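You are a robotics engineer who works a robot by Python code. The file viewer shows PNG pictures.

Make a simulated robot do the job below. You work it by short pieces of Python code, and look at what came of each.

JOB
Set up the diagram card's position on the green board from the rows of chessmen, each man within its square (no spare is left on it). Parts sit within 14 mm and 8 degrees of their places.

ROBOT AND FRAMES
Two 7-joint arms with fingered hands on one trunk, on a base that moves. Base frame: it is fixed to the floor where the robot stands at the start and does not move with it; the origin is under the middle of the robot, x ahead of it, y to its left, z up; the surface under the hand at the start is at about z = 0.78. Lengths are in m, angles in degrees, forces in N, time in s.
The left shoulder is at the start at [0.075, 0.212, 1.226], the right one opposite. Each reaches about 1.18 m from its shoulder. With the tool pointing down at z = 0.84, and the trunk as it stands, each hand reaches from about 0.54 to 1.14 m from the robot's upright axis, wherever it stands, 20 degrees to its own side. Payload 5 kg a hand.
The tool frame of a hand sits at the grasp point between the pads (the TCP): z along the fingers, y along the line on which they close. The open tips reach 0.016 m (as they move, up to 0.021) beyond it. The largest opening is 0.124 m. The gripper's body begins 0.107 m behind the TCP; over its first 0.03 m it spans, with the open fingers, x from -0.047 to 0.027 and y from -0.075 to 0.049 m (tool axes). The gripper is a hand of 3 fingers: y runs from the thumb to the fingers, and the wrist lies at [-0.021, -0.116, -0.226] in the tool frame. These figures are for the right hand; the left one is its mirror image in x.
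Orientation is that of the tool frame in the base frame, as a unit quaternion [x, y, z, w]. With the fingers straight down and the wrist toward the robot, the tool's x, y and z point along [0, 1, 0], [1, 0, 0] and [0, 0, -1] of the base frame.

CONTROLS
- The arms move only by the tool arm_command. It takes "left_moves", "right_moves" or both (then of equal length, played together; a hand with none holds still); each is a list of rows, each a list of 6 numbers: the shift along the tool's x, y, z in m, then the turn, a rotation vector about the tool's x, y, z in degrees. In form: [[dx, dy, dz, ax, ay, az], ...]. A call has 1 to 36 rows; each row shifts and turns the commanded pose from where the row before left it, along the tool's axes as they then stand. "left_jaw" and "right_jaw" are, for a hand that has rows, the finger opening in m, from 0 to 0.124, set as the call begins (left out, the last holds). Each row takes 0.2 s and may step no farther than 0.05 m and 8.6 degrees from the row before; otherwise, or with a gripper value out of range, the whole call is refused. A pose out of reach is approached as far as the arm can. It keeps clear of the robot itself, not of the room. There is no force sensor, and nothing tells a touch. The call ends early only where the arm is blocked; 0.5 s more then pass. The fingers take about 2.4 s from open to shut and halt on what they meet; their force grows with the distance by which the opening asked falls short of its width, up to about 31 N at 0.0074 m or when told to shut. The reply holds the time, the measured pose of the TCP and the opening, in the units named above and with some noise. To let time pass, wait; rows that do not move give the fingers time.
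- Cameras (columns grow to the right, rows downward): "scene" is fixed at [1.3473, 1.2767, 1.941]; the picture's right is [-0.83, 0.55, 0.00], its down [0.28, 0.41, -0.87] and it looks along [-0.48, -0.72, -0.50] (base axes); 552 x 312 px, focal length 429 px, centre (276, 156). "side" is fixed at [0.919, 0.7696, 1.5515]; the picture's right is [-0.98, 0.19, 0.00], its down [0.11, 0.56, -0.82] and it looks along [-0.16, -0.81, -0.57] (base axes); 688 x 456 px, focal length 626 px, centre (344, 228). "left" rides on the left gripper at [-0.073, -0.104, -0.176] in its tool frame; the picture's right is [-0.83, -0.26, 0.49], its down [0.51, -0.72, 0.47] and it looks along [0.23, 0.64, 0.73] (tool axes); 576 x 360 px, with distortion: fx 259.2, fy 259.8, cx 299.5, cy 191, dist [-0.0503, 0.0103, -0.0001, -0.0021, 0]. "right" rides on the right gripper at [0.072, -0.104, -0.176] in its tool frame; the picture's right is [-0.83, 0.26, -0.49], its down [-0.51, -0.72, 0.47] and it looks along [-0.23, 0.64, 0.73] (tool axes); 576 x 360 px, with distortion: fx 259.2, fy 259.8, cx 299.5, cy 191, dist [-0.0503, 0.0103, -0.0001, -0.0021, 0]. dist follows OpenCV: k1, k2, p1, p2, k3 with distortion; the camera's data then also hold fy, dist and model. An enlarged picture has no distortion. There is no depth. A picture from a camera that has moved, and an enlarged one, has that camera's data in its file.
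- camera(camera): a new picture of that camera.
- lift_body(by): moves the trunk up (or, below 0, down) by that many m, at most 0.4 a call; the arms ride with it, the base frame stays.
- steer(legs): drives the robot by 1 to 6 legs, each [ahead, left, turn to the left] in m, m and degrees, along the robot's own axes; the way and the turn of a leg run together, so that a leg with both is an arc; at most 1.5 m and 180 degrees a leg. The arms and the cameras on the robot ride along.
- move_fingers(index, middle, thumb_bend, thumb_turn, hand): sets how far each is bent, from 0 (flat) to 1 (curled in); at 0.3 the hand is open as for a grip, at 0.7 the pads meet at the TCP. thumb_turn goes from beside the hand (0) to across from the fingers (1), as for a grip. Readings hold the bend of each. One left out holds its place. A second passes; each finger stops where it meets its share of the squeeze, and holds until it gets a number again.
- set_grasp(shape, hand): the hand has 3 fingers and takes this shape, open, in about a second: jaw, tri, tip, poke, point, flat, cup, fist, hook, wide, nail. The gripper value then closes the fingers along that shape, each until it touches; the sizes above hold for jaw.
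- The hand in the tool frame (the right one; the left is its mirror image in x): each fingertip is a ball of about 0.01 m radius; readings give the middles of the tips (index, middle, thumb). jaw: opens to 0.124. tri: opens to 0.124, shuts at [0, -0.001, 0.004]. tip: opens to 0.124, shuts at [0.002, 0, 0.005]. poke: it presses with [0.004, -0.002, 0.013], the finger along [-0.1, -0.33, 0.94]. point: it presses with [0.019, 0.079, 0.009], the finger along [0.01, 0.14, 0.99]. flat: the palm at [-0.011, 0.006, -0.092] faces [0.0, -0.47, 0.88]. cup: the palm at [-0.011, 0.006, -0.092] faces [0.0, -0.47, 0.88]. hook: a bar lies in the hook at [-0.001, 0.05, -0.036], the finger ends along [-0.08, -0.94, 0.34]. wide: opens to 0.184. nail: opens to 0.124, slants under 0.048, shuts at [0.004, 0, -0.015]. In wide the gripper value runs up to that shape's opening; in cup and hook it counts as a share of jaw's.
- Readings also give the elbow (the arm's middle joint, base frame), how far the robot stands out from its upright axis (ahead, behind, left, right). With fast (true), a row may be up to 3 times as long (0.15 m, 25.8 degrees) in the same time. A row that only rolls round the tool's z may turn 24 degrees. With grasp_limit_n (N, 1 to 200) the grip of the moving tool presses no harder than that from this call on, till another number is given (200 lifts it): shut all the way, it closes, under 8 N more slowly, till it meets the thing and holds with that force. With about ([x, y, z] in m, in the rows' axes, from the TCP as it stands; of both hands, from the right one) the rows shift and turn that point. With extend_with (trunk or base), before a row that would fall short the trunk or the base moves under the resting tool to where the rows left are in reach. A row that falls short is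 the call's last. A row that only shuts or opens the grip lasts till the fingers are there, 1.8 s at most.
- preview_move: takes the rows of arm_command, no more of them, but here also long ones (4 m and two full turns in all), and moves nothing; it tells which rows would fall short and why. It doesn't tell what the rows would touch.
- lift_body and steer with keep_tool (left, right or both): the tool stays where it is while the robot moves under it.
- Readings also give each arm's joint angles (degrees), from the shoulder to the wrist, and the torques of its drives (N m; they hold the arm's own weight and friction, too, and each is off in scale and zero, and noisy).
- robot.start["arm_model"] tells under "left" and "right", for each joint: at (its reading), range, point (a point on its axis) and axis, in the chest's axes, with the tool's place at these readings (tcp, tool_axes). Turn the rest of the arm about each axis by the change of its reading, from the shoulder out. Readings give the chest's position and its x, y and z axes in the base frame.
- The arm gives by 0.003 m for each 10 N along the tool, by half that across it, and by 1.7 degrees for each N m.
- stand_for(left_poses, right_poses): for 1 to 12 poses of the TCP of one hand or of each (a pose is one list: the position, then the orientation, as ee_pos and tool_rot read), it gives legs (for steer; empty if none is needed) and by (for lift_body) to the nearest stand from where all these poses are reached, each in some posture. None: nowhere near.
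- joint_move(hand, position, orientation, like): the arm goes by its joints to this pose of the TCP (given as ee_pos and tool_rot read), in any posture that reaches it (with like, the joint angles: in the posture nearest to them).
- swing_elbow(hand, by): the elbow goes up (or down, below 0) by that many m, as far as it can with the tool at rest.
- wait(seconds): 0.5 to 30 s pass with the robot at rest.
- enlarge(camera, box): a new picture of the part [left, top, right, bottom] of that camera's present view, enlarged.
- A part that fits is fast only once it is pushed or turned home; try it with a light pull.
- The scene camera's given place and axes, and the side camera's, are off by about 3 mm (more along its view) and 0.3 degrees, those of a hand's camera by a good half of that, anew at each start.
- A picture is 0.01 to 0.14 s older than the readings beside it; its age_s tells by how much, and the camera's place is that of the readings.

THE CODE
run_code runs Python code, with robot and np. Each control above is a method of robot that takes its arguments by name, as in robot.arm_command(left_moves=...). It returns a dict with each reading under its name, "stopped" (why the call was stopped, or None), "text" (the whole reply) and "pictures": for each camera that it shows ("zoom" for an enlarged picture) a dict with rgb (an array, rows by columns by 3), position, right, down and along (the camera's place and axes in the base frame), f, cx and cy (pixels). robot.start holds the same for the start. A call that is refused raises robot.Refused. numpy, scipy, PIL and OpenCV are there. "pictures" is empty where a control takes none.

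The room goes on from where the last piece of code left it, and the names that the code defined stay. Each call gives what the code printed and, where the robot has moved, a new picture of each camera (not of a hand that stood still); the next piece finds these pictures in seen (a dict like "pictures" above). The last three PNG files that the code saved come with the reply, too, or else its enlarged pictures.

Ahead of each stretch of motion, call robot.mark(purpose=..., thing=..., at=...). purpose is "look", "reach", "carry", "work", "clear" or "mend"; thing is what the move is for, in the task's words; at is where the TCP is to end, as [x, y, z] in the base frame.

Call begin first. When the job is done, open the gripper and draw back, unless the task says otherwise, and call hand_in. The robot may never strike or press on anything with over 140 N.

Request:
begin()

```text
The code runs in /workdir/runs/start0.
t: 0.0
left_ee_pos: [0.6607, 0.2692, 1.0384]
left_tool_rot: [0.707, 0.707, 0.0, 0.001]
left_opening: 0.1237
left_shape: jaw
left_bend: [0.3, 0.3, 0.3, 0.97]
left_fingertips: [[-0.0091, 0.0708, 0.004], [0.0163, 0.0708, 0.0049], [0.0004, -0.0723, 0.0012]]
left_joint angles: [69.1, 48.8, -22.5, 126.8, 47.4, -102.4, 41.9]
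left_joint torques: [25.25, 15.51, 21.0, 6.4, -1.04, 0.99, 0.16]
left_elbow: [0.3124, 0.5623, 1.0024]
right_ee_pos: [0.7244, -0.2358, 1.0369]
right_tool_rot: [0.707, 0.707, 0.0, 0.001]
right_opening: 0.1236
right_shape: jaw
right_bend: [0.3, 0.3, 0.3, 0.97]
right_fingertips: [[0.0089, 0.0708, 0.0039], [-0.016, 0.0725, 0.0051], [0.0001, -0.0719, 0.0012]]
right_joint angles: [87.9, 52.8, -47.1, 117.9, -128.5, 90.9, -130.2]
right_joint torques: [39.81, 4.44, 17.26, 0.53, -1.1, -1.81, 0.31]
right_elbow: [0.3526, -0.576, 1.0911]
trunk travel left (down, up): [-0.42, 0.143]
robot x, y, heading: [0.0021, -0.0005, -0.3]
stands out: [0.82, 0.264, 0.659, 0.671]
chest position: [0.0579, -0.0003, 1.2349]
chest axes: [[0.8809, 0.0, -0.4733], [0.0, 1.0, 0.0], [0.4733, 0.0, 0.8809]]
at 0 s; pictures: scene, right, left, side
```

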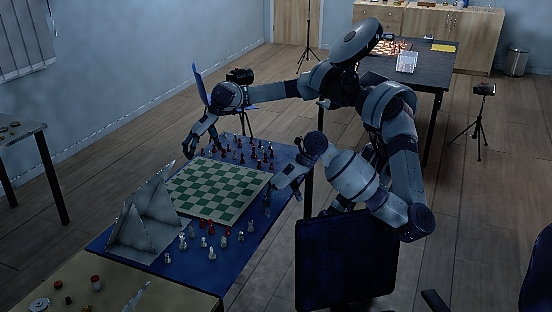

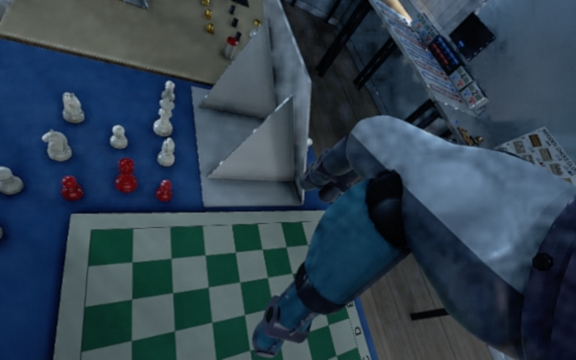

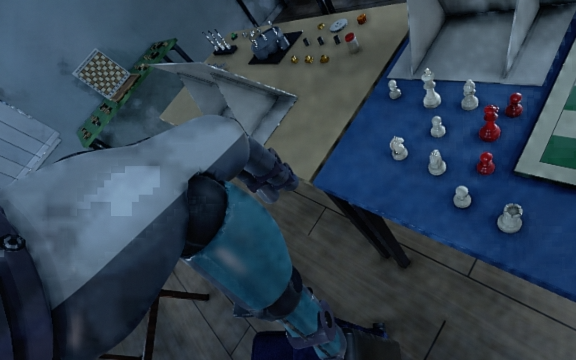

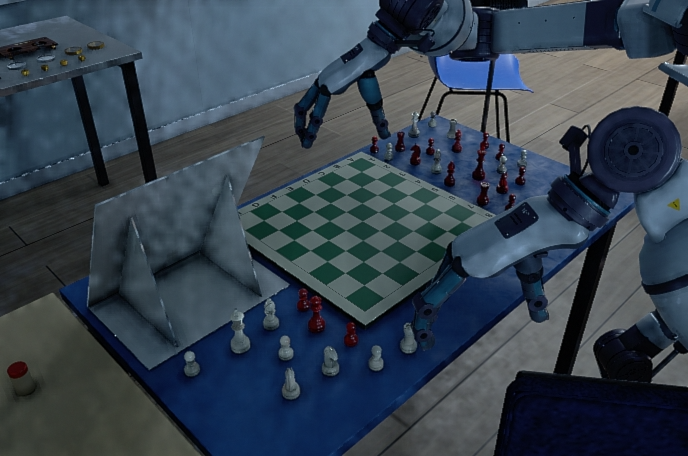

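```python
import numpy as np, cv2
from PIL import Image
print(robot.start.keys())
for k,v in robot.start['pictures'].items():
    print(k, {a:(b if a!='rgb' else b.shape) for a,b in v.items()})
print(robot.start['arm_model'])
def save(p,name,gain=1.0,gamma=0.7,scale=1):
    im=p['rgb'] if isinstance(p,dict) else p
    im=(np.clip((im/255.*gain),0,1)**gamma*255).astype(np.uint8)
    if scale!=1: im=cv2.resize(im,None,fx=scale,fy=scale,interpolation=cv2.INTER_CUBIC)
    Image.fromarray(im).save(name)
z=robot.enlarge(camera='side',box=[60,100,400,420]); 
print({a:(b if a!='rgb' else b.shape) for a,b in z['pictures']['zoom'].items()})
save(z['pictures']['zoom'],'a.png',1.4)
z=robot.enlarge(camera='side',box=[340,95,560,235]); save(z['pictures']['zoom'],'b.png',1.4)
z=robot.enlarge(camera='scene',box=[70,110,320,300]); save(z['pictures']['zoom'],'c.png',1.4)
```

```text
dict_keys(['stopped', 'text', 't', 'left_ee_pos', 'left_tool_rot', 'left_opening', 'left_shape', 'left_bend', 'left_fingertips', 'left_joint angles', 'left_joint torques', 'left_elbow', 'right_ee_pos', 'right_tool_rot', 'right_opening', 'right_shape', 'right_bend', 'right_fingertips', 'right_joint angles', 'right_joint torques', 'right_elbow', 'trunk travel left (down, up)', 'robot x, y, heading', 'stands out', 'chest position', 'chest axes', 'pictures', 'arm_model'])
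scene {'position': array([1.3473, 1.2767, 1.941 ]), 'right': array([-0.8331,  0.5531,  0.    ]), 'down': array([ 0.2752,  0.4146, -0.8674]), 'along': array([-0.4797, -0.7226, -0.4977]), 'f': 428.6, 'cx': 276.0, 'cy': 156.0, 'age_s': 0.05, 'rgb': (312, 552, 3)}
right {'position': array([ 0.6191, -0.1632,  1.2122]), 'right': array([ 0.2616, -0.8297,  0.4932]), 'down': array([-0.7215, -0.5075, -0.4711]), 'along': array([ 0.6411, -0.2326, -0.7313]), 'f': 259.2, 'cx': 299.5, 'cy': 191.0, 'fy': 259.8, 'dist': array([-0.0503,  0.0103, -0.0001, -0.0021,  0.    ]), 'model': 'radial', 'age_s': 0.049, 'rgb': (360, 576, 3)}
left {'position': array([0.5559, 0.1966, 1.2142]), 'right': array([-0.262 , -0.8292, -0.4938]), 'down': array([-0.7218,  0.5081, -0.47  ]), 'along': array([ 0.6406,  0.2333, -0.7316]), 'f': 259.2, 'cx': 299.5, 'cy': 191.0, 'fy': 259.8, 'dist': array([-0.0503,  0.0103, -0.0001, -0.0021,  0.    ]), 'model': 'radial', 'age_s': 0.027, 'rgb': (360, 576, 3)}
side {'position': array([0.919 , 0.7696, 1.5515]), 'right': array([-0.982 ,  0.1889,  0.    ]), 'down': array([ 0.1078,  0.5604, -0.8212]), 'along': array([-0.1551, -0.8064, -0.5707]), 'f': 626.4, 'cx': 344.0, 'cy': 228.0, 'age_s': 0.039, 'rgb': (456, 688, 3)}
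{'left': {'at': [69.14, 48.81, -22.48, 126.83, 47.44, -102.4, 41.9], 'range': [[-66.0, 170.0], [-23.0, 147.0], [-147.0, 147.0], [2.0, 144.0], [-164.0, 164.0], [-115.0, 115.0], [-172.0, 172.0]], 'point': [[0.02, 0.1279, 0.0], [0.02, 0.2117, 0.0], [0.1083, 0.3197, -0.0337], [0.3359, 0.5627, -0.0848], [0.3819, 0.4867, 0.0307], [0.4148, 0.2907, 0.2559], [0.4648, 0.2907, 0.2328]], 'axis': [[0.0, -1.0, 0.0], [0.356, 0.0, 0.9345], [-0.6154, -0.7526, 0.2345], [0.5137, -0.6085, -0.6049], [-0.1096, 0.6527, -0.7497], [-0.2793, -0.7441, -0.6069], [-0.9081, -0.0006, 0.4187]], 'slides': [False, False, False, False, False, False, False], 'tcp': [0.6236, 0.2695, 0.112], 'tool_axes': [[-0.0004, 1.0, 0.0006], [0.8809, 0.0001, 0.4733], [0.4733, 0.0007, -0.8809]]}, 'right': {'at': [87.91, 52.79, -47.15, 117.85, -128.52, 90.91, -130.2], 'range': [[-66.0, 170.0], [-23.0, 147.0], [-147.0, 147.0], [2.0, 144.0], [-164.0, 164.0], [-115.0, 115.0], [-172.0, 172.0]], 'point': [[0.02, -0.128, 0.0], [0.02, -0.2117, 0.0], [0.1067, -0.326, -0.0032], [0.3309, -0.5768, 0.0131], [0.3964, -0.4867, 0.1071], [0.4732, -0.2573, 0.285], [0.5231, -0.2573, 0.262]], 'axis': [[0.0, -1.0, 0.0], [-0.0365, 0.0, -0.9993], [0.6043, -0.7965, -0.0221], [-0.5146, -0.4112, 0.7524], [0.2556, 0.764, 0.5924], [-0.32, 0.645, -0.6939], [0.9081, 0.0001, -0.4187]], 'slides': [False, False, False, False, False, False, False], 'tcp': [0.6819, -0.236, 0.1412], 'tool_axes': [[-0.0002, 1.0, -0.0004], [0.8809, 0.0004, 0.4733], [0.4733, -0.0002, -0.8809]]}}
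{'position': array([0.919 , 0.7696, 1.5515]), 'right': array([-0.982 ,  0.1889,  0.    ]), 'down': array([ 0.1078,  0.5604, -0.8212]), 'along': array([-0.1551, -0.8064, -0.5707]), 'f': 892.7, 'cx': 490.2, 'cy': 182.4, 'age_s': 0.039, 'rgb': (456, 688, 3)}
at 0 s; pictures: a.png, b.png, c.png
```

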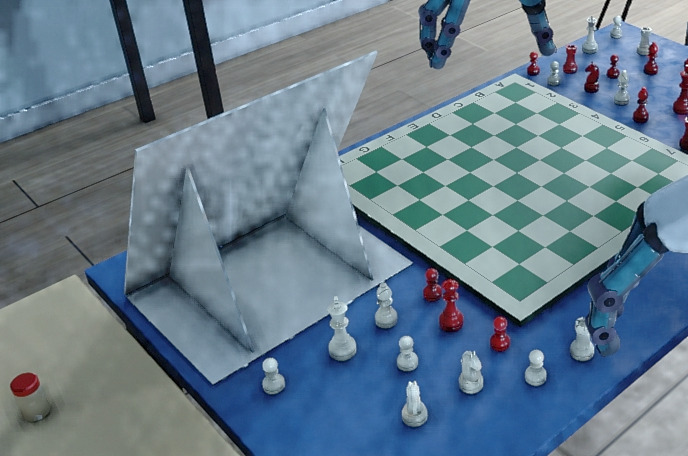

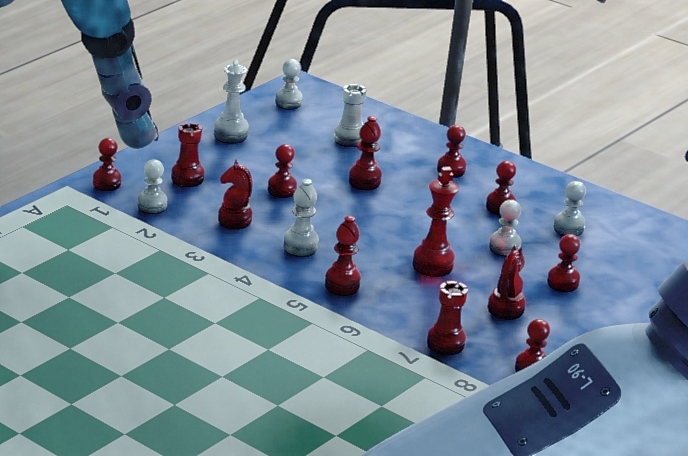

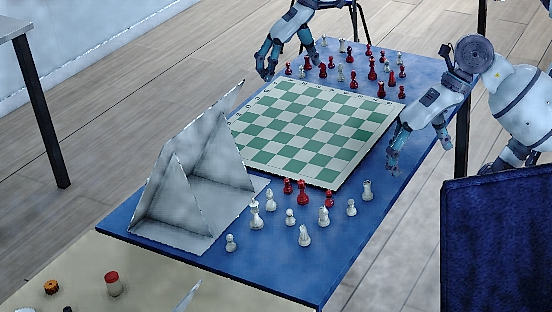

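```python
S=robot.start['pictures']
def ray(p,u,v):
    x=(u-p['cx'])/p['f']; y=(v-p['cy'])/p.get('fy',p['f'])
    if 'dist' in p and p['dist'] is not None:
        K=np.array([[p['f'],0,p['cx']],[0,p.get('fy',p['f']),p['cy']],[0,0,1]])
        x,y=cv2.undistortPoints(np.array([[[u,v]]],float),K,np.array(p['dist']))[0,0]
    d=np.array(p['along'])+x*np.array(p['right'])+y*np.array(p['down'])
    return np.array(p['position']),d/np.linalg.norm(d)
def hit(p,u,v,z=0.78):
    o,d=ray(p,u,v); return o+d*(z-o[2])/d[2]
def proj(p,X):
    X=np.atleast_2d(X)-np.array(p['position'])
    c=np.stack([X@p['right'],X@p['down'],X@p['along']],1)
    K=np.array([[p['f'],0,p['cx']],[0,p.get('fy',p['f']),p['cy']],[0,0,1]])
    d=np.array(p['dist']) if p.get('dist') is not None else np.zeros(5)
    return cv2.projectPoints(c,np.zeros(3),np.zeros(3),K,d)[0][:,0]
def tri(obs):
    A=np.zeros((3,3));b=np.zeros(3);rs=[]
    for p,u,v in obs:
        o,d=ray(p,u,v);M=np.eye(3)-np.outer(d,d);A+=M;b+=M@o;rs.append((o,M))
    X=np.linalg.solve(A,b)
    return X,[np.linalg.norm(M@(X-o)) for o,M in rs]
np.set_printoptions(precision=4,suppress=True)
sd=S['side'];sc=S['scene']
for n,uv in dict(bA1=(360,152),bH8=(365,325),stand_near=(150,370),stand_r=(289,285),card_bl=(87,306),tabl=(59,290),tabfar=(436,113)).items():
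    print(n,hit(sd,*uv))
print('card top left', tri([(sd,95,205),(sc,155,185)]))
print('card top right', tri([(sd,264,137),(sc,167,158)]))
def zoom(cam,box,name=None,gain=1.4,gamma=0.7):
    z=robot.enlarge(camera=cam,box=list(box))['pictures']['zoom']
    if name: save(z,name,gain,gamma)
    return z
z1=zoom('scene',[95,145,205,275],'a.png')
z2=zoom('right',[170,0,370,220],'b.png')
z3=zoom('scene',[340,10,480,100],'c.png')
```

```text
bA1 [ 0.6025 -0.6546  0.78  ]
bH8 [ 0.7296 -0.0189  0.78  ]
stand_near [1.0958 0.0175 0.78  ]
stand_r [ 0.8484 -0.1532  0.78  ]
card_bl [ 1.2185 -0.1637  0.78  ]
tabl [ 1.2768 -0.2207  0.78  ]
tabfar [ 0.3327 -0.8499  0.78  ]
card top left (array([1.0617, 0.2032, 1.2253]), [np.float64(0.011396489040856658), np.float64(0.011396489040856937)])
card top right (array([ 0.8666, -0.2771,  1.0346]), [np.float64(0.0011392251827096079), np.float64(0.0011392251827093938)])
at 0 s; pictures: a.png, b.png, c.png
```

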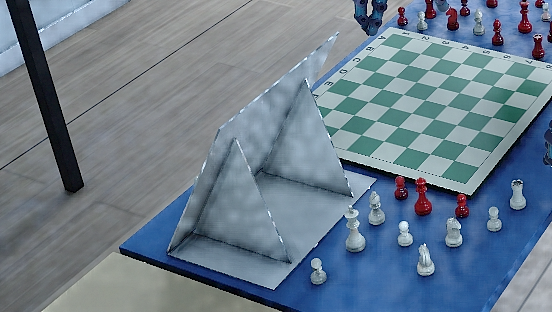

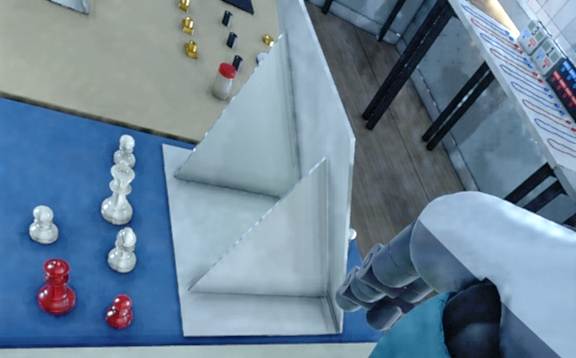

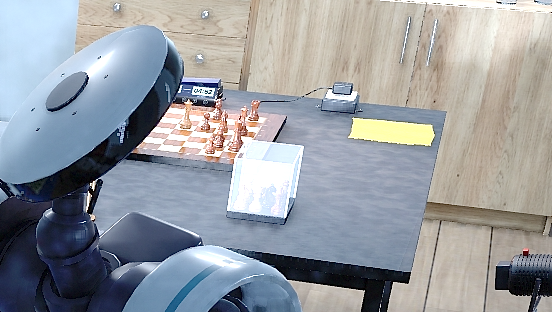

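```python
zb_side=zoom('side',[230,140,510,330],'a.png')
zb_scene=zoom('scene',[160,150,285,230],'b.png')
zb_right=zoom('right',[40,170,380,360],'c.png')
for z in (zb_side,zb_scene,zb_right): print({a:(b if a!='rgb' else b.shape) for a,b in z.items()})
```

```text
{'position': array([0.919 , 0.7696, 1.5515]), 'right': array([-0.982 ,  0.1889,  0.    ]), 'down': array([ 0.1078,  0.5604, -0.8212]), 'along': array([-0.1551, -0.8064, -0.5707]), 'f': 1503.4, 'cx': 281.6, 'cy': 211.2, 'age_s': 0.039, 'rgb': (456, 688, 3)}
{'position': array([1.3473, 1.2767, 1.941 ]), 'right': array([-0.8331,  0.5531,  0.    ]), 'down': array([ 0.2752,  0.4146, -0.8674]), 'along': array([-0.4797, -0.7226, -0.4977]), 'f': 1671.6, 'cx': 484.6, 'cy': 23.4, 'age_s': 0.05, 'rgb': (312, 552, 3)}
{'position': array([ 0.6191, -0.1632,  1.2122]), 'right': array([ 0.2616, -0.8297,  0.4932]), 'down': array([-0.7215, -0.5075, -0.4711]), 'along': array([ 0.6411, -0.2326, -0.7313]), 'f': 420.6, 'cx': 441.3, 'cy': 52.9, 'age_s': 0.049, 'rgb': (358, 576, 3)}
at 0 s; pictures: a.png, b.png, c.png
```

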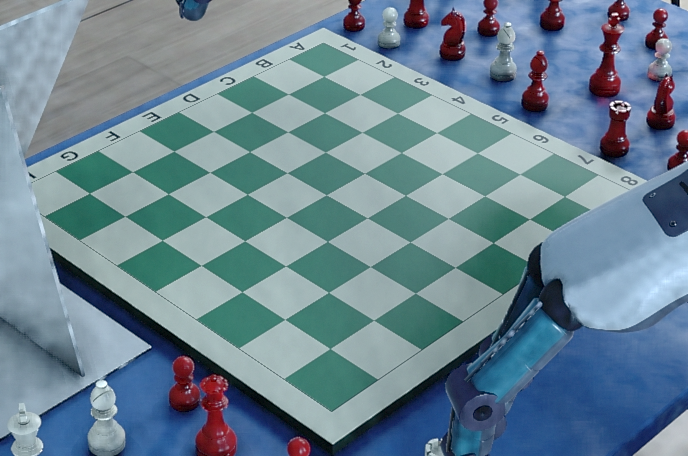

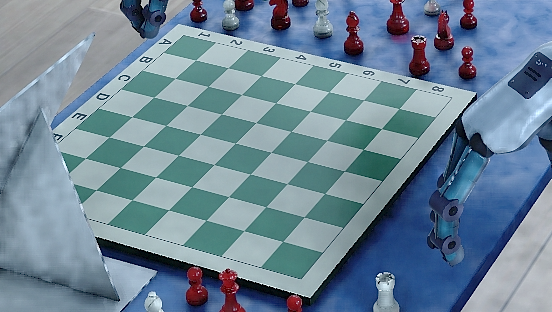

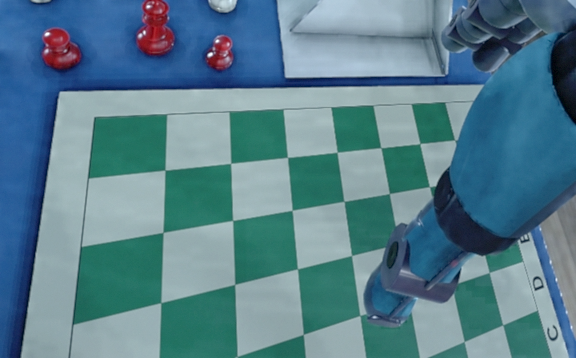

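```python
from scipy.optimize import least_squares
from scipy.spatial.transform import Rotation as Rot
def bpt(B,i,j):
    x0,y0,z0,th,s=B
    u=np.array([np.cos(th),np.sin(th),0]);v=np.array([-np.sin(th),np.cos(th),0])
    return np.array([x0,y0,z0])+np.multiply.outer((np.asarray(i)-4)*s,u)+np.multiply.outer((np.asarray(j)-4)*s,v)
obs=[(zb_side,0,0,323,42),(zb_side,8,8,332,410),(zb_side,7,7,331,348),(zb_side,8,7,285,378),(zb_scene,0,0,184,35),(zb_scene,0,8,450,97),(zb_scene,8,8,301,279),(zb_right,8,8,95,117),(zb_right,7,7,165,170),(zb_right,7,4,338,152),(zb_right,5,6,236,285)]
def res(B): return np.concatenate([proj(p,bpt(B,i,j))[0]-[u,v] for p,i,j,u,v in obs])
r=least_squares(res,[0.66,-0.33,0.79,0.58,0.05]);B=r.x;print(B,r.fun)
def corners(p,B,win=5,show=None):
    g=cv2.cvtColor(p['rgb'],cv2.COLOR_RGB2GRAY) if False else p['rgb'][:,:,0].copy()
    out=[]
    for i in range(1,8):
        for j in range(1,8):
            uv=proj(p,bpt(B,i,j))[0]
            H,W=g.shape
            if not(10<uv[0]<W-10 and 10<uv[1]<H-10): continue
            q=[proj(p,bpt(B,i+a,j+b))[0] for a,b in((.3,.3),(-.3,-.3),(.3,-.3),(-.3,.3))]
            try: val=[float(g[int(b+.5),int(a+.5)]) for a,b in q]
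            except IndexError: continue
            dark,light=(val[:2],val[2:]) if (i+j)%2==0 else (val[2:],val[:2])
            if min(light)<1.6*max(dark) or min(light)<0.7*max(light) or min(dark)<0.4*max(dark): continue
            c=cv2.cornerSubPix(g,np.array([[uv]],np.float32),(win,win),(-1,-1),(3,40,0.01))[0,0]
            if np.linalg.norm(c-uv)<6: out.append((i,j,c[0],c[1]))
    return np.array(out)
C={n:corners(p,B,6) for n,p in dict(side=zb_side,scene=zb_scene,right=zb_right).items()}
P=dict(side=zb_side,scene=zb_scene,right=zb_right)
print({k:len(v) for k,v in C.items()})
def res(B): return np.concatenate([(proj(P[n],bpt(B,c[:,0],c[:,1]))-c[:,2:]).ravel() for n,c in C.items()])
r=least_squares(res,B,loss='soft_l1');B=r.x;print(B,np.degrees(B[3]),np.std(r.fun))
for n,c in C.items():
    e=proj(P[n],bpt(B,c[:,0],c[:,1]))-c[:,2:];print(n,e.mean(0),e.std(0))
```

```text
[ 0.6681 -0.3098  0.7994  0.5766  0.0499] [ 4.3218  1.4831  0.0831  0.353   0.281   0.5437  0.0266  0.0819 -5.704
 -0.4356 -4.2343  0.0941 -7.9643 -1.0563 -2.7666 -0.7638 -1.4122  0.1587
  1.2611  0.6013 -1.929   2.8294]
{'side': 48, 'scene': 46, 'right': 17}
[ 0.6703 -0.3081  0.8008  0.5816  0.0496] 33.32218073053091 2.344008609521255
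side [0.9735 0.2693] [0.3149 0.3486]
scene [-3.7169 -0.0661] [3.1634 0.2804]
right [ 0.6961 -1.3802] [1.4743 1.7904]
at 0 s; pictures: none, as the robot has not moved
```

```python
def adj(p,d):
    # d: shift (cam axes) and rotation (cam axes, rad)
    R=np.stack([p['right'],p['down'],p['along']],1)
    u,_,vt=np.linalg.svd(R);R=u@vt
    R2=R@Rot.from_rotvec(d[3:]).as_matrix()
    q=dict(p);q['position']=np.array(p['position'])+R@d[:3];q['right'],q['down'],q['along']=R2.T
    return q
def corners2(p,B,win=6):
    c=corners(p,B,win)
    # homography outlier removal
    H,m=cv2.findHomography(c[:,:2],c[:,2:],cv2.RANSAC,1.2)
    return c[m[:,0]>0]
for it in range(2):
    D=globals().get('D',{n:np.zeros(6) for n in P})
    C={n:corners2(adj(p,D[n]),B) for n,p in P.items()}
    names=list(P)
    def res(x):
        out=[]
        for k,n in enumerate(names):
            d=x[5+6*k:11+6*k];c=C[n]
            out.append((proj(adj(P[n],d),bpt(x[:5],c[:,0],c[:,1]))-c[:,2:]).ravel()/0.5)
            s=0.55 if n in('right','left') else 1
            out.append(d/(s*np.array([.003,.003,.006,.0052,.0052,.0052])))
        return np.concatenate(out)
    r=least_squares(res,np.concatenate([B]+[D[n] for n in names]),loss='soft_l1',x_scale=0.01)
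    B=r.x[:5];D={n:r.x[5+6*k:11+6*k] for k,n in enumerate(names)}
    print(B,np.degrees(B[3]),{k:len(v) for k,v in C.items()})
    for n,c in C.items():
        e=proj(adj(P[n],D[n]),bpt(B,c[:,0],c[:,1]))-c[:,2:];print(n,e.mean(0),e.std(0),D[n])
print(np.sqrt(np.diag(np.linalg.inv(r.jac.T@r.jac)))[:5])
zl_side=zoom('side',[165,270,435,420],'a.png')
zl_scene=zoom('scene',[155,205,265,272],'b.png')
zl_left=zoom('left',[370,50,560,245],'c.png')
```

```text
[ 0.6693 -0.3091  0.7954  0.5817  0.0497] 33.33087097706686 {'side': 49, 'scene': 46, 'right': 18}
side [-0.0005  0.0003] [0.1003 0.0641] [-0.0004  0.0011  0.0046 -0.0021  0.0015  0.0011]
scene [-0.0001  0.0001] [0.0233 0.0323] [ 0.0007  0.0024 -0.0002 -0.0006  0.0001 -0.0002]
right [-0.0089 -0.014 ] [0.1638 0.1486] [ 0.0007 -0.0002 -0.0043  0.0001  0.001  -0.0007]
[ 0.6695 -0.3091  0.7951  0.5819  0.0497] 33.3398345284675 {'side': 49, 'scene': 46, 'right': 18}
side [-0.0005  0.0003] [0.0999 0.0636] [-0.0004  0.0014  0.0048 -0.0021  0.0014  0.001 ]
scene [-0.0001  0.0001] [0.0166 0.0238] [ 0.0005  0.0017 -0.0004 -0.0011  0.0001 -0.0004]
right [-0.0086 -0.0138] [0.1609 0.1464] [ 0.0006 -0.0002 -0.004   0.0001  0.0009 -0.0008]
[0.0026 0.0024 0.0029 0.002  0.0002]
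at 0 s; pictures: a.png, b.png, c.png
```

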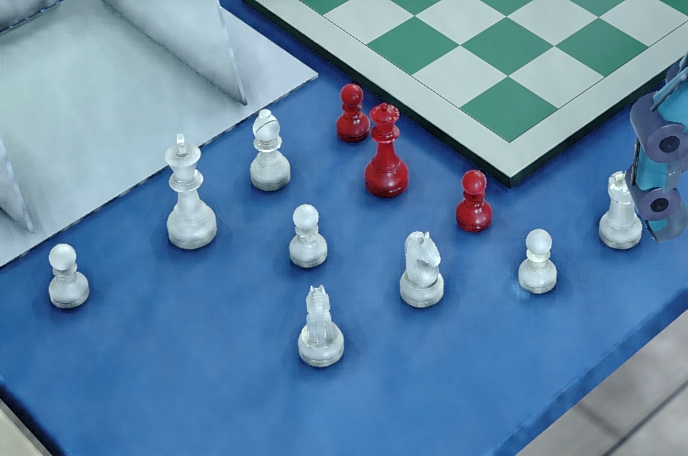

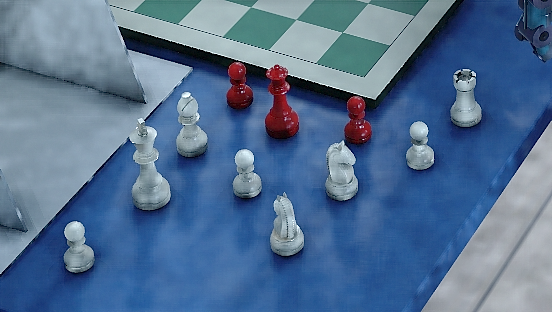

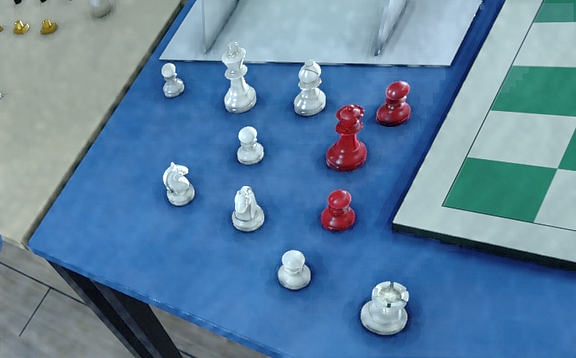

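```python
def A(p,n): return adj(p,D[n])
U=np.array([np.cos(B[3]),np.sin(B[3]),0]);V=np.array([-np.sin(B[3]),np.cos(B[3]),0])
def tob(X): 
    X=np.asarray(X);d=X-np.array([B[0],B[1],0]);return np.array([d@U,d@V,X[2]])
def frb(u,v,z): return np.array([B[0],B[1],0])+u*U+v*V+np.array([0,0,z])
sdA=A(sd,'side');scA=A(sc,'scene');rA=A(S['right'],'right')
zs=zoom('side',[50,120,310,380],'a.png');zc=zoom('scene',[80,150,210,275],'b.png')
print(zs['f'],zs['cx'],zs['cy'],zc['f'],zc['cx'],zc['cy'])
for n,uv in dict(stand_near=(150,370),stand_r=(289,285),card_bl=(87,306),tabl=(59,290),tabfar=(436,113),edge1=(400,385),edge2=(632,205),edge3=(215,455)).items():
    X=hit(sdA,*uv);print(n,X,tob(X))
for n,uv in dict(c1=(84,248),c2=(222,295),c3=(305,150),c4=(225,133)).items():
    X=hit(scA,*uv);print(n,X,tob(X))
print('chair',tri([(sdA,519,372),(scA,296,221)]))
zz=zoom('scene',[270,150,552,312],'c.png',gain=2)
```

```text
1098.7 603.3 189.4 1069.8 603.0 15.0
stand_near [1.0934 0.0208 0.78  ] [0.5355 0.0426 0.78  ]
stand_r [ 0.8474 -0.1477  0.78  ] [0.2374 0.037  0.78  ]
card_bl [ 1.2148 -0.1589  0.78  ] [ 0.5381 -0.1742  0.78  ]
tabl [ 1.2725 -0.2155  0.78  ] [ 0.5553 -0.2532  0.78  ]
tabfar [ 0.3357 -0.8348  0.78  ] [-0.5678 -0.2558  0.78  ]
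edge1 [0.705 0.128 0.78 ] [0.2699 0.3456 0.78  ]
edge2 [ 0.0531 -0.278   0.78  ] [-0.4978  0.3647  0.78  ]
edge3 [0.9942 0.201  0.78  ] [0.5517 0.2477 0.78  ]
c1 [ 1.2676 -0.2133  0.78  ] [ 0.5524 -0.2487  0.78  ]
c2 [0.9233 0.3009 0.78  ] [0.5473 0.3701 0.78  ]
c3 [ 0.0606 -0.3683  0.78  ] [-0.5412  0.2852  0.78  ]
c4 [ 0.3339 -0.8003  0.78  ] [-0.5503 -0.2259  0.78  ]
chair (array([0.5977, 0.2777, 0.9472]), [np.float64(0.002577722050426828), np.float64(0.0025777220504267745)])
at 0 s; pictures: a.png, b.png, c.png
```

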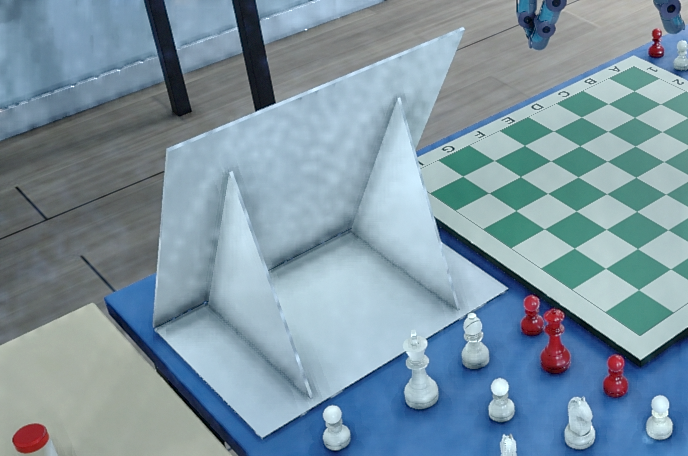

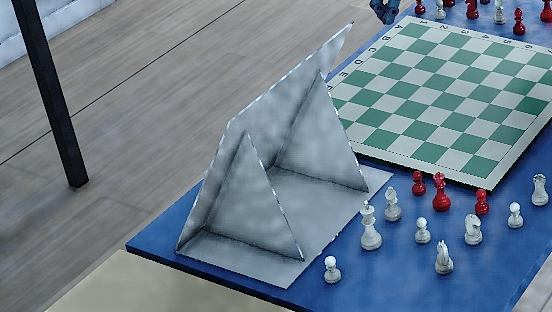

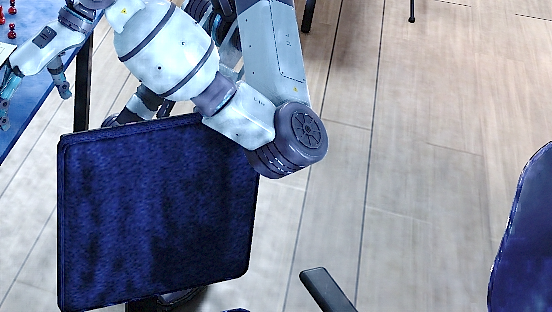

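```python
zsA=A(zs,'side');zcA=A(zc,'scene')
for n,a,b in [('card TL',(167,149),(230,120)),('card TR',(464,28),(353,21)),('card BL',(154,327),(175,251)),('base near',(261,436),(286,288)),('base r',(508,289),(394,173)),('table c',(105,298),(125,245)),('brace1 top',(231,171),(247,131)),('brace2 top',(399,96),(319,70))]:
    X,e=tri([(zsA,*a),(zcA,*b)]);print(n,X,tob(X),np.round(e,4))
zr_side=zoom('side',[360,100,545,222],'a.png');zr_scene=zoom('scene',[190,125,285,178],'b.png')
zl_right=zoom('right',[0,70,220,250],'c.png')
```

```text
card TL [1.1121 0.0075 1.0911] [0.5438 0.0213 1.0911] [0.0001 0.0001]
card TR [ 0.8707 -0.1508  1.0926] [0.2551 0.0216 1.0926] [0.0003 0.0003]
card BL [ 1.206  -0.1343  0.7974] [ 0.5443 -0.1488  0.7974] [0.0014 0.0014]
base near [1.0903 0.0391 0.7992] [0.543  0.0597 0.7992] [0.0022 0.0022]
base r [ 0.8488 -0.1117  0.8086] [0.2583 0.0663 0.8086] [0.0014 0.0014]
table c [ 1.2667 -0.2029  0.7881] [ 0.5573 -0.2395  0.7881] [0.0013 0.0013]
brace1 top [ 1.0814 -0.051   1.0265] [ 0.486  -0.0108  1.0265] [0.0013 0.0013]
brace2 top [ 0.9367 -0.1475  1.0282] [ 0.3121 -0.0119  1.0282] [0.0019 0.0019]
at 0 s; pictures: a.png, b.png, c.png
```

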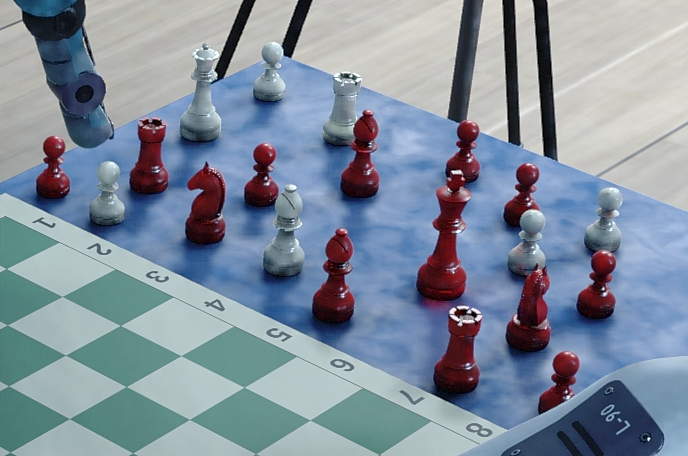

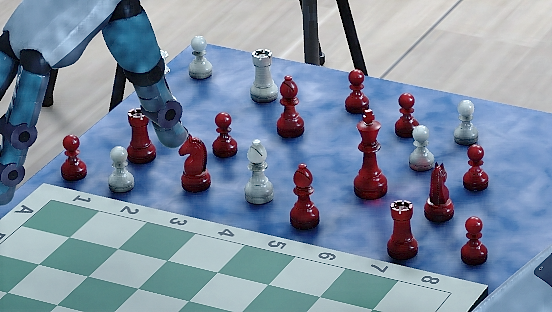

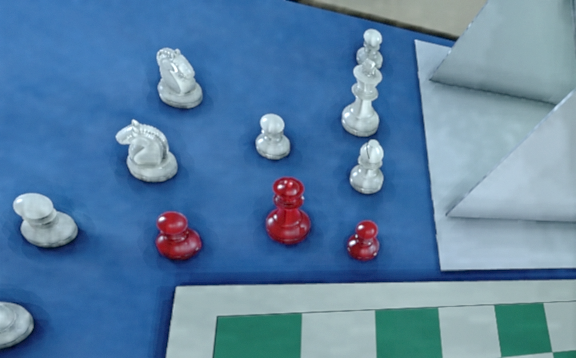

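```python
rs=A(zr_side,'side');rc=A(zr_scene,'scene');ls=A(zl_side,'side');lc=A(zl_scene,'scene');lr=A(zl_right,'right')
RG=dict(rP1=((53.5,146),(70.5,143)),wP1=((108,172),(119.5,155)),rR1=((152,123),(138,112)),rP2=((264.5,153.5),(223,120)),wP2=((272,52),(198.5,44)),wR1=((348,76),(262,53)),
 rB1=((368.5,113),(288,77.5)),wB1=((291,187),(256,141)),rB2=((341.5,232),(302.5,166)),rK=((457,174),(368.5,112)),rP3=((467.5,131),(356,77)),rP4=((527.5,174),(406.5,100)),wP3=((532.5,221),(420.5,133.5)),wP4=((610,198),(466,108)),rP5=((603,262),(476,153)),rR2=((465,313),(402,205)),rP6=((565.5,363),(473.5,225)),rN1=((207,164),(190,136)),rN2=((540,266),(440,163)))
LG=dict(wP5=((62,256),(74.5,231)),wK=((181,138),(141,123)),wB2=((265,113),(186.5,96)),rP7=((351,94.5),(237,71)),rQ=((384,106),(277,67)),wP6=((305.5,216),(244.5,159)),rP8=((474,181),(356,104)),wP7=((538.5,241),(419,130)),wR2=((622,176),(464,73)),wN1=((418,235),(338,143)),wN2=((317,288),(283,196)))
men={}
for G,a,b in((RG,rs,rc),(LG,ls,lc)):
    for n,(p,q) in G.items():
        X,e=tri([(a,*p),(b,*q)]);men[n]=X;print(n,X,tob(X),np.round(e[0],4),'r=%.2f'%np.hypot(*X[:2]))
```

```text
rP1 [ 0.5833 -0.5725  0.8504] [-0.2167 -0.1727  0.8504] 0.0001 r=0.82
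wP1 [ 0.5609 -0.5175  0.857 ] [-0.2052 -0.1144  0.857 ] 0.0003 r=0.76
rR1 [ 0.52   -0.5618  0.8672] [-0.2638 -0.129   0.8672] 0.0008 r=0.77
rP2 [ 0.4573 -0.5167  0.8611] [-0.2913 -0.0568  0.8611] 0.0003 r=0.69
wP2 [ 0.4047 -0.6657  0.8606] [-0.4172 -0.1523  0.8606] 0.0007 r=0.78
wR1 [ 0.3782 -0.5862  0.8768] [-0.3956 -0.0714  0.8768] 0.001 r=0.70
rB1 [ 0.3902 -0.5144  0.8853] [-0.3461 -0.0181  0.8853] 0.0011 r=0.65
wB1 [ 0.4701 -0.429   0.8836] [-0.2324  0.0094  0.8836] 0.0003 r=0.64
rB2 [ 0.4628 -0.3593  0.8894] [-0.2002  0.0717  0.8894] 0.0001 r=0.59
rK [ 0.394  -0.3631  0.919 ] [-0.2598  0.1063  0.919 ] 0.0007 r=0.54
rP3 [ 0.3276 -0.4989  0.8744] [-0.3898  0.0293  0.8744] 0.0013 r=0.60
rP4 [ 0.3196 -0.4228  0.8817] [-0.3547  0.0973  0.8817] 0.0014 r=0.53
wP3 [ 0.3439 -0.3595  0.8845] [-0.2997  0.1369  0.8845] 0.0005 r=0.50
wP4 [ 0.2977 -0.3574  0.8967] [-0.3371  0.1639  0.8967] 0.001 r=0.47
rP5 [ 0.3411 -0.2741  0.904 ] [-0.255   0.2097  0.904 ] 0.0003 r=0.44
rR2 [ 0.4334 -0.2443  0.8981] [-0.1616  0.1838  0.8981] 0.0005 r=0.50
rP6 [ 0.3996 -0.1881  0.8963] [-0.1589  0.2494  0.8963] 0.0009 r=0.44
rN1 [ 0.5051 -0.4876  0.8727] [-0.2354 -0.0588  0.8727] 0.0001 r=0.70
rN2 [ 0.3843 -0.2631  0.9126] [-0.213   0.1952  0.9126] 0.0006 r=0.47
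wP5 [1.0234 0.0542 0.8296] [0.4954 0.109  0.8296] 0.0023 r=1.02
wK [0.9453 0.0164 0.8779] [0.4093 0.1203 0.8779] 0.0024 r=0.95
wB2 [ 0.8915 -0.0197  0.8577] [0.3446 0.1197 0.8577] 0.0026 r=0.89
rP7 [ 0.8319 -0.0509  0.8375] [0.2776 0.1264 0.8375] 0.0024 r=0.83
rQ [0.8169 0.0034 0.8713] [0.2949 0.1801 0.8713] 0.0025 r=0.82
wP6 [0.8745 0.0527 0.8325] [0.3702 0.1896 0.8325] 0.003 r=0.88
rP8 [0.7669 0.048  0.8386] [0.2777 0.2448 0.8386] 0.0026 r=0.77
wP7 [0.7382 0.1057 0.8374] [0.2854 0.3088 0.8374] 0.0032 r=0.75
wR2 [0.6808 0.0839 0.8594] [0.2255 0.3221 0.8594] 0.0039 r=0.69
wN1 [0.8123 0.1043 0.8565] [0.3465 0.2669 0.8565] 0.0025 r=0.82
wN2 [0.8754 0.1288 0.8495] [0.4127 0.2526 0.8495] 0.0032 r=0.88
at 0 s; pictures: none, as the robot has not moved
```

```python
def corners(p,B,win=5,H0=None):
    g=cv2.GaussianBlur(p['rgb'][:,:,0].astype(np.float32),(0,0),0.8)
    out=[]
    def pr(i,j):
        if H0 is None: return proj(p,bpt(B,i,j))[0]
        q=H0@[i,j,1];return q[:2]/q[2]
    for i in range(1,8):
        for j in range(1,8):
            uv=pr(i,j);H,W=g.shape
            if not(10<uv[0]<W-10 and 10<uv[1]<H-10): continue
            q=[pr(i+a,j+b) for a,b in((.3,.3),(-.3,-.3),(.3,-.3),(-.3,.3))]
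            try: val=[float(g[int(b+.5),int(a+.5)]) for a,b in q]
            except IndexError: continue
            dark,light=(val[:2],val[2:]) if (i+j)%2==0 else (val[2:],val[:2])
            if min(light)<1.5*max(dark) or min(light)<0.7*max(light) or min(dark)<0.3*max(dark): continue
            u0=np.array([[uv]],np.float32)
            c=cv2.cornerSubPix(g,u0.copy(),(win,win),(-1,-1),(3,60,0.005))[0,0]
            if 1e-4<np.linalg.norm(c-u0[0,0])<win: out.append((i,j,c[0],c[1]))
    out=np.array(out)
    if len(out)>6:
        uv=out[:,2:]
        if p.get('dist') is not None:
            K=np.array([[p['f'],0,p['cx']],[0,p['fy'],p['cy']],[0,0,1]]);uv=cv2.undistortPoints(uv[:,None].copy(),K,np.array(p['dist']),P=K)[:,0]
        Hh,m=cv2.findHomography(out[:,:2],uv,cv2.RANSAC,1.0);out=out[m[:,0]>0]
    return out
H0=cv2.getPerspectiveTransform(np.float32([[0,0],[0,8],[8,8],[7,7]]),np.float32([[184,35],[450,97],[301,279],[283,242]])) if False else None
sh=dict(zb_scene);sh['cx']+=6
C['scene']=corners(sh,B,7);C['side']=corners(A(zb_side,'side'),B,6);C['right']=corners(A(zb_right,'right'),B,6)
print({k:len(v) for k,v in C.items()})
# views: list of (camname, picture, corners)
VIEWS=[('side',zb_side,C['side']),('scene',zb_scene,C['scene']),('right',zb_right,C['right'])]
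# tie points: list of observations (camname, picture, u, v)
TIES={}
for n,(p,q) in RG.items():
    if n[1]=='P': TIES[n]=[('side',zr_side,*p),('scene',zr_scene,*q)]
LL=dict(wP5=(168.5,71),rP7=(399,91),wP6=(248,134),rP8=(339,200),wP7=(293,261))
LR=dict(wP5=(371.5,38),rP7=(367,229),wP6=(271.5,123.5),rP8=(172,223),wP7=(33,207))
for n,(p,q) in LG.items():
    if n[1]=='P': TIES[n]=[('side',zl_side,*p),('scene',zl_scene,*q),('left',zl_left,*LL[n]),('right',zl_right,*LR[n])]
VIEWS.append(('left',zl_left,np.array([[8,8,442.5,206.5],[7,8,533.5,223],[7,7,556,169],[8,7,466,158]])))
names=['side','scene','right','left'];D.setdefault('left',np.zeros(6))
def bundle():
    global B,D,PZ
    tn=list(TIES)
    def unpack(x):
        return x[:5],{n:x[6+6*k:12+6*k] for k,n in enumerate(names)},x[5],x[30:].reshape(-1,2)
    def res(x):
        b,d,pz,T=unpack(x);out=[];cache={}
        def a(n,p):
            if id(p) not in cache: cache[id(p)]=adj(p,d[n])
            return cache[id(p)]
        for n,p,c in VIEWS: out.append((proj(a(n,p),bpt(b,c[:,0],c[:,1]))-c[:,2:]).ravel()/(0.6 if len(c)>4 else 1.0))
        for t,k in zip(T,tn):
            for n,p,u,v in TIES[k]: out.append((proj(a(n,p),[t[0],t[1],pz])[0]-[u,v])/1.0)
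        for n in names:
            s=0.55 if n in('right','left') else 1
            out.append(d[n]/(s*np.array([.003,.003,.005,.0052,.0052,.0052])))
        return np.concatenate(out)
    x0=np.concatenate([B,[0.83]]+[D[n] for n in names]+[hit(A(TIES[k][0][1],TIES[k][0][0]),*TIES[k][0][2:],0.83)[:2] for k in tn])
    r=least_squares(res,x0,loss='soft_l1',f_scale=2,x_scale=0.01)
    B,D,PZ,T=unpack(r.x)
    print('B',B,np.degrees(B[3]),'pawn ball z',PZ,'sd',np.sqrt(np.diag(np.linalg.inv(r.jac.T@r.jac)))[:6])
    for n in names: print(n,D[n])
    for n,p,c in VIEWS:
        e=proj(A(p,n),bpt(B,c[:,0],c[:,1]))-c[:,2:];print(n,len(c),e.mean(0),e.std(0))
    for t,k in zip(T,tn): print(k,t,[np.round(proj(A(p,n),[*t,PZ])[0]-[u,v],1).tolist() for n,p,u,v in TIES[k]])
bundle()
```

```text
{'side': 49, 'scene': 47, 'right': 18}
B [ 0.67   -0.3089  0.7941  0.5826  0.0498] 33.383215656847035 pawn ball z 0.8167936593593974 sd [0.0018 0.0018 0.0022 0.0017 0.0001 0.0021]
side [ 0.0004  0.0019  0.002  -0.0026  0.0004  0.0009]
scene [-0.0023  0.0027 -0.0002 -0.0005 -0.0031 -0.0026]
right [ 0.0007 -0.0002 -0.0041  0.0014 -0.     -0.0004]
left [ 0.0001  0.0002 -0.0002 -0.0007 -0.0002 -0.0004]
side 49 [-0.0104 -0.0412] [0.1039 0.0859]
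scene 47 [0.0308 0.0551] [0.109  0.0565]
right 18 [-0.0016 -0.0176] [0.1678 0.1465]
left 4 [0.1435 0.0201] [0.7057 0.2332]
rP1 [ 0.5684 -0.6351] [[-0.2, 0.4], [0.1, -0.6]]
wP1 [ 0.5409 -0.5901] [[0.4, 0.8], [-0.7, -0.7]]
rP2 [ 0.4291 -0.5968] [[-0.1, 0.2], [0.0, -0.3]]
wP2 [ 0.3743 -0.7529] [[-0.1, 0.5], [0.0, -0.7]]
rP3 [ 0.2798 -0.6031] [[0.1, -0.1], [-0.1, 0.1]]
rP4 [ 0.2639 -0.5348] [[0.1, -0.3], [-0.1, 0.4]]
wP3 [ 0.2868 -0.4717] [[-0.2, 0.2], [0.2, -0.3]]
wP4 [ 0.224  -0.4914] [[0.1, 0.4], [-0.2, -0.5]]
rP5 [ 0.2641 -0.4123] [[0.3, 0.4], [-0.5, -0.5]]
rP6 [ 0.336  -0.3044] [[0.0, 0.3], [-0.1, -0.4]]
wP5 [1.0264 0.0408] [[0.6, 0.4], [-0.0, -0.3], [-0.1, -0.4], [0.7, -0.9]]
rP7 [ 0.83   -0.0767] [[0.2, -0.1], [-0.5, -0.8], [-1.2, -0.0], [-0.1, 1.1]]
wP6 [0.8747 0.0351] [[0.0, 0.4], [-0.6, -1.1], [-0.4, 1.2], [0.3, 0.2]]
rP8 [0.7632 0.0244] [[-0.2, 0.4], [-0.4, 0.4], [0.4, -0.2], [-0.3, 0.4]]
wP7 [0.7339 0.0843] [[0.2, 0.1], [-0.5, -0.1], [0.4, -0.4], [-0.3, -0.4]]
at 0 s; pictures: none, as the robot has not moved
```

```python
U=np.array([np.cos(B[3]),np.sin(B[3]),0]);V=np.array([-np.sin(B[3]),np.cos(B[3]),0])
zsA=A(zs,'side');zcA=A(zc,'scene')
CARD={}
for n,a,b in [('TL',(167,149),(230,120)),('TR',(464,28),(353,21)),('BL',(154,327),(175,251)),('base near',(261,436),(286,288)),('base r',(508,289),(394,173)),('table c',(105,298),(125,245)),('brace1 top',(231,171),(247,131)),('brace2 top',(399,96),(319,70)),('brace1 foot',(311,397),(304,260)),('brace2 foot',(459,309),(368,191))]:
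    X,e=tri([(zsA,*a),(zcA,*b)]);CARD[n]=X;print(n,X,tob(X),np.round(e,4))
rs=A(zr_side,'side');rc=A(zr_scene,'scene');ls=A(zl_side,'side');lc=A(zl_scene,'scene')
for G,a,b in((RG,rs,rc),(LG,ls,lc)):
    for n,(p,q) in G.items():
        X,e=tri([(a,*p),(b,*q)]);men[n]=X;print(n,X,tob(X),np.round(e[0],4),'r=%.2f'%np.hypot(*X[:2]))
R0=Rot.from_matrix(np.array([[0,1,0],[1,0,0],[0,0,-1.]]).T)
def Rd(psi,lean=0,side=0):
    # psi: heading of tool y; lean: about tool x; side: about tool y
    return Rot.from_euler('z',psi,degrees=True)*R0*Rot.from_euler('x',lean,degrees=True)*Rot.from_euler('y',side,degrees=True)
last=robot.start
cmd={h:[np.array(last[h+'_ee_pos']),Rot.from_quat(last[h+'_tool_rot'])] for h in('left','right')}
def torows(h,poses,start=None):
    p,R=start or cmd[h];rows=[]
    for q,Q in poses:
        rows.append([*R.inv().apply(q-p),*np.degrees((R.inv()*Q).as_rotvec())]);p,R=q,Q
    return [[float(a) for a in r] for r in rows]
def campose(h,p,R):
    s=1 if h=='right' else -1
    base=S[h];Rt=Rot.from_quat(robot.start[h+'_tool_rot']);pt=np.array(robot.start[h+'_ee_pos'])
    q=dict(base);q['position']=p+R.apply(Rt.inv().apply(base['position']-pt))
    for k in('right','down','along'): q[k]=R.apply(Rt.inv().apply(base[k]))
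    return q
CARD['BR']=CARD['BL']+CARD['TR']-CARD['TL']
pl=np.array([0.93,-0.47,1.03]);Rl=Rd(48)
q=campose('right',pl,Rl);print('cam',tob(q['position']),'tcp',tob(pl));print(proj(q,np.array([CARD[k] for k in('TL','TR','BR','BL')])))
print(robot.preview_move(right_moves=torows('right',[(pl,Rl)]))['text'])
```

```text
TL [ 1.1169 -0.0064  1.0824] [0.5396 0.0066 1.0824] [0.0005 0.0005]
TR [ 0.87   -0.1793  1.0777] [ 0.2383 -0.0018  1.0777] [0.0005 0.0005]
BL [ 1.2121 -0.1478  0.7861] [ 0.5413 -0.1638  0.7861] [0.0002 0.0002]
base near [1.0945 0.0276 0.7879] [0.5396 0.0474 0.7879] [0.0003 0.0003]
base r [ 0.8478 -0.1371  0.7882] [0.2429 0.0456 0.7882] [0.0004 0.0004]
table c [ 1.2736 -0.2167  0.7771] [ 0.5547 -0.2552  0.7771] [0.0003 0.0003]
brace1 top [ 1.0859 -0.0672  1.0159] [ 0.4802 -0.027   1.0159] [0.0007 0.0007]
brace2 top [ 0.938  -0.1724  1.0136] [ 0.2989 -0.0335  1.0136] [0.0016 0.0016]
brace1 foot [ 1.0511 -0.0153  0.7875] [0.4797 0.0355 0.7875] [0.0003 0.0003]
brace2 foot [ 0.9019 -0.1219  0.7828] [0.2965 0.0285 0.7828] [0.001 0.001]
rP1 [ 0.5683 -0.6358  0.8163] [-0.2648 -0.217   0.8163] 0.0004 r=0.85
wP1 [ 0.5433 -0.5828  0.8207] [-0.2565 -0.159   0.8207] 0.0005 r=0.80
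rR1 [ 0.4997 -0.6321  0.8298] [-0.3201 -0.1762  0.8298] 0.0002 r=0.81
rP2 [ 0.4292 -0.5966  0.8168] [-0.3594 -0.1078  0.8168] 0.0002 r=0.73
wP2 [ 0.3754 -0.7503  0.8179] [-0.4889 -0.2065  0.8179] 0.0005 r=0.84
wR1 [ 0.3435 -0.6755  0.8305] [-0.4744 -0.1265  0.8305] 0.0003 r=0.76
rB1 [ 0.354  -0.604   0.8371] [-0.4263 -0.0726  0.8371] 0.0001 r=0.70
wB1 [ 0.4411 -0.5075  0.8387] [-0.3005 -0.0399  0.8387] 0.0 r=0.67
rB2 [ 0.4299 -0.441   0.8405] [-0.2732  0.0218  0.8405] 0.0001 r=0.62
rK [ 0.3502 -0.4582  0.8642] [-0.3492  0.0512  0.8642] 0.0001 r=0.58
rP3 [ 0.2798 -0.6029  0.8169] [-0.4876 -0.0308  0.8169] 0.0001 r=0.66
rP4 [ 0.2633 -0.5358  0.8163] [-0.4645  0.0343  0.8163] 0.0003 r=0.60
wP3 [ 0.286  -0.4734  0.8157] [-0.4112  0.0739  0.8157] 0.0003 r=0.55
wP4 [ 0.2277 -0.4852  0.8204] [-0.4664  0.0962  0.8204] 0.0003 r=0.54
rP5 [ 0.2702 -0.402   0.8233] [-0.3851  0.1423  0.8233] 0.0003 r=0.48
rR2 [ 0.3875 -0.3396  0.8363] [-0.2528  0.1297  0.8363] 0.0002 r=0.52
rP6 [ 0.3369 -0.3029  0.8177] [-0.2748  0.1883  0.8177] 0.0003 r=0.45
rN1 [ 0.4818 -0.5601  0.8324] [-0.2954 -0.1062  0.8324] 0.0004 r=0.74
rN2 [ 0.3268 -0.3737  0.843 ] [-0.3222  0.1347  0.843 ] 0.0003 r=0.50
wP5 [1.0266 0.0412 0.8172] [0.4904 0.0961 0.8172] 0.0003 r=1.03
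wK [ 0.9469 -0.0014  0.8629] [0.4004 0.1044 0.8629] 0.0006 r=0.95
wB2 [ 0.8917 -0.0406  0.8403] [0.3327 0.102  0.8403] 0.0008 r=0.89
rP7 [ 0.8302 -0.0755  0.8172] [0.2622 0.1067 0.8172] 0.0004 r=0.83
rQ [ 0.8145 -0.0206  0.8512] [0.2793 0.1612 0.8512] 0.0005 r=0.81
wP6 [0.8746 0.0349 0.8161] [0.36   0.1745 0.8161] 0.0006 r=0.88
rP8 [0.7633 0.0253 0.818 ] [0.2618 0.2278 0.818 ] 0.0 r=0.76
wP7 [0.7342 0.0856 0.818 ] [0.2707 0.294  0.818 ] 0.0003 r=0.74
wR2 [0.6731 0.0578 0.8354] [0.2043 0.3044 0.8354] 0.001 r=0.68
wN1 [0.8106 0.0861 0.8392] [0.3347 0.2524 0.8392] 0.0002 r=0.82
wN2 [0.8757 0.114  0.8349] [0.4044 0.2399 0.8349] 0.0007 r=0.88
cam [ 0.0085 -0.2341  1.2056] tcp [ 0.1284 -0.2776  1.03  ]
[[303.6403 -43.3987]
 [164.0963 -49.3499]
 [217.6093 205.5194]
 [295.0945 130.9084]]
right hand would fall short: row 1 (row 1: joint 7 at its end (1 is at the shoulder); short by 0.154 m and 24.0 degrees; another posture of the arm reaches the last pose; with extend_with the robot looks for a place from which the rows are in reach)
right fingertips at the last pose, as now bent (base frame): [[0.971, -0.411, 1.025], [0.99, -0.427, 1.024], [0.882, -0.524, 1.027]]
at 0 s; pictures: scene, side
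```

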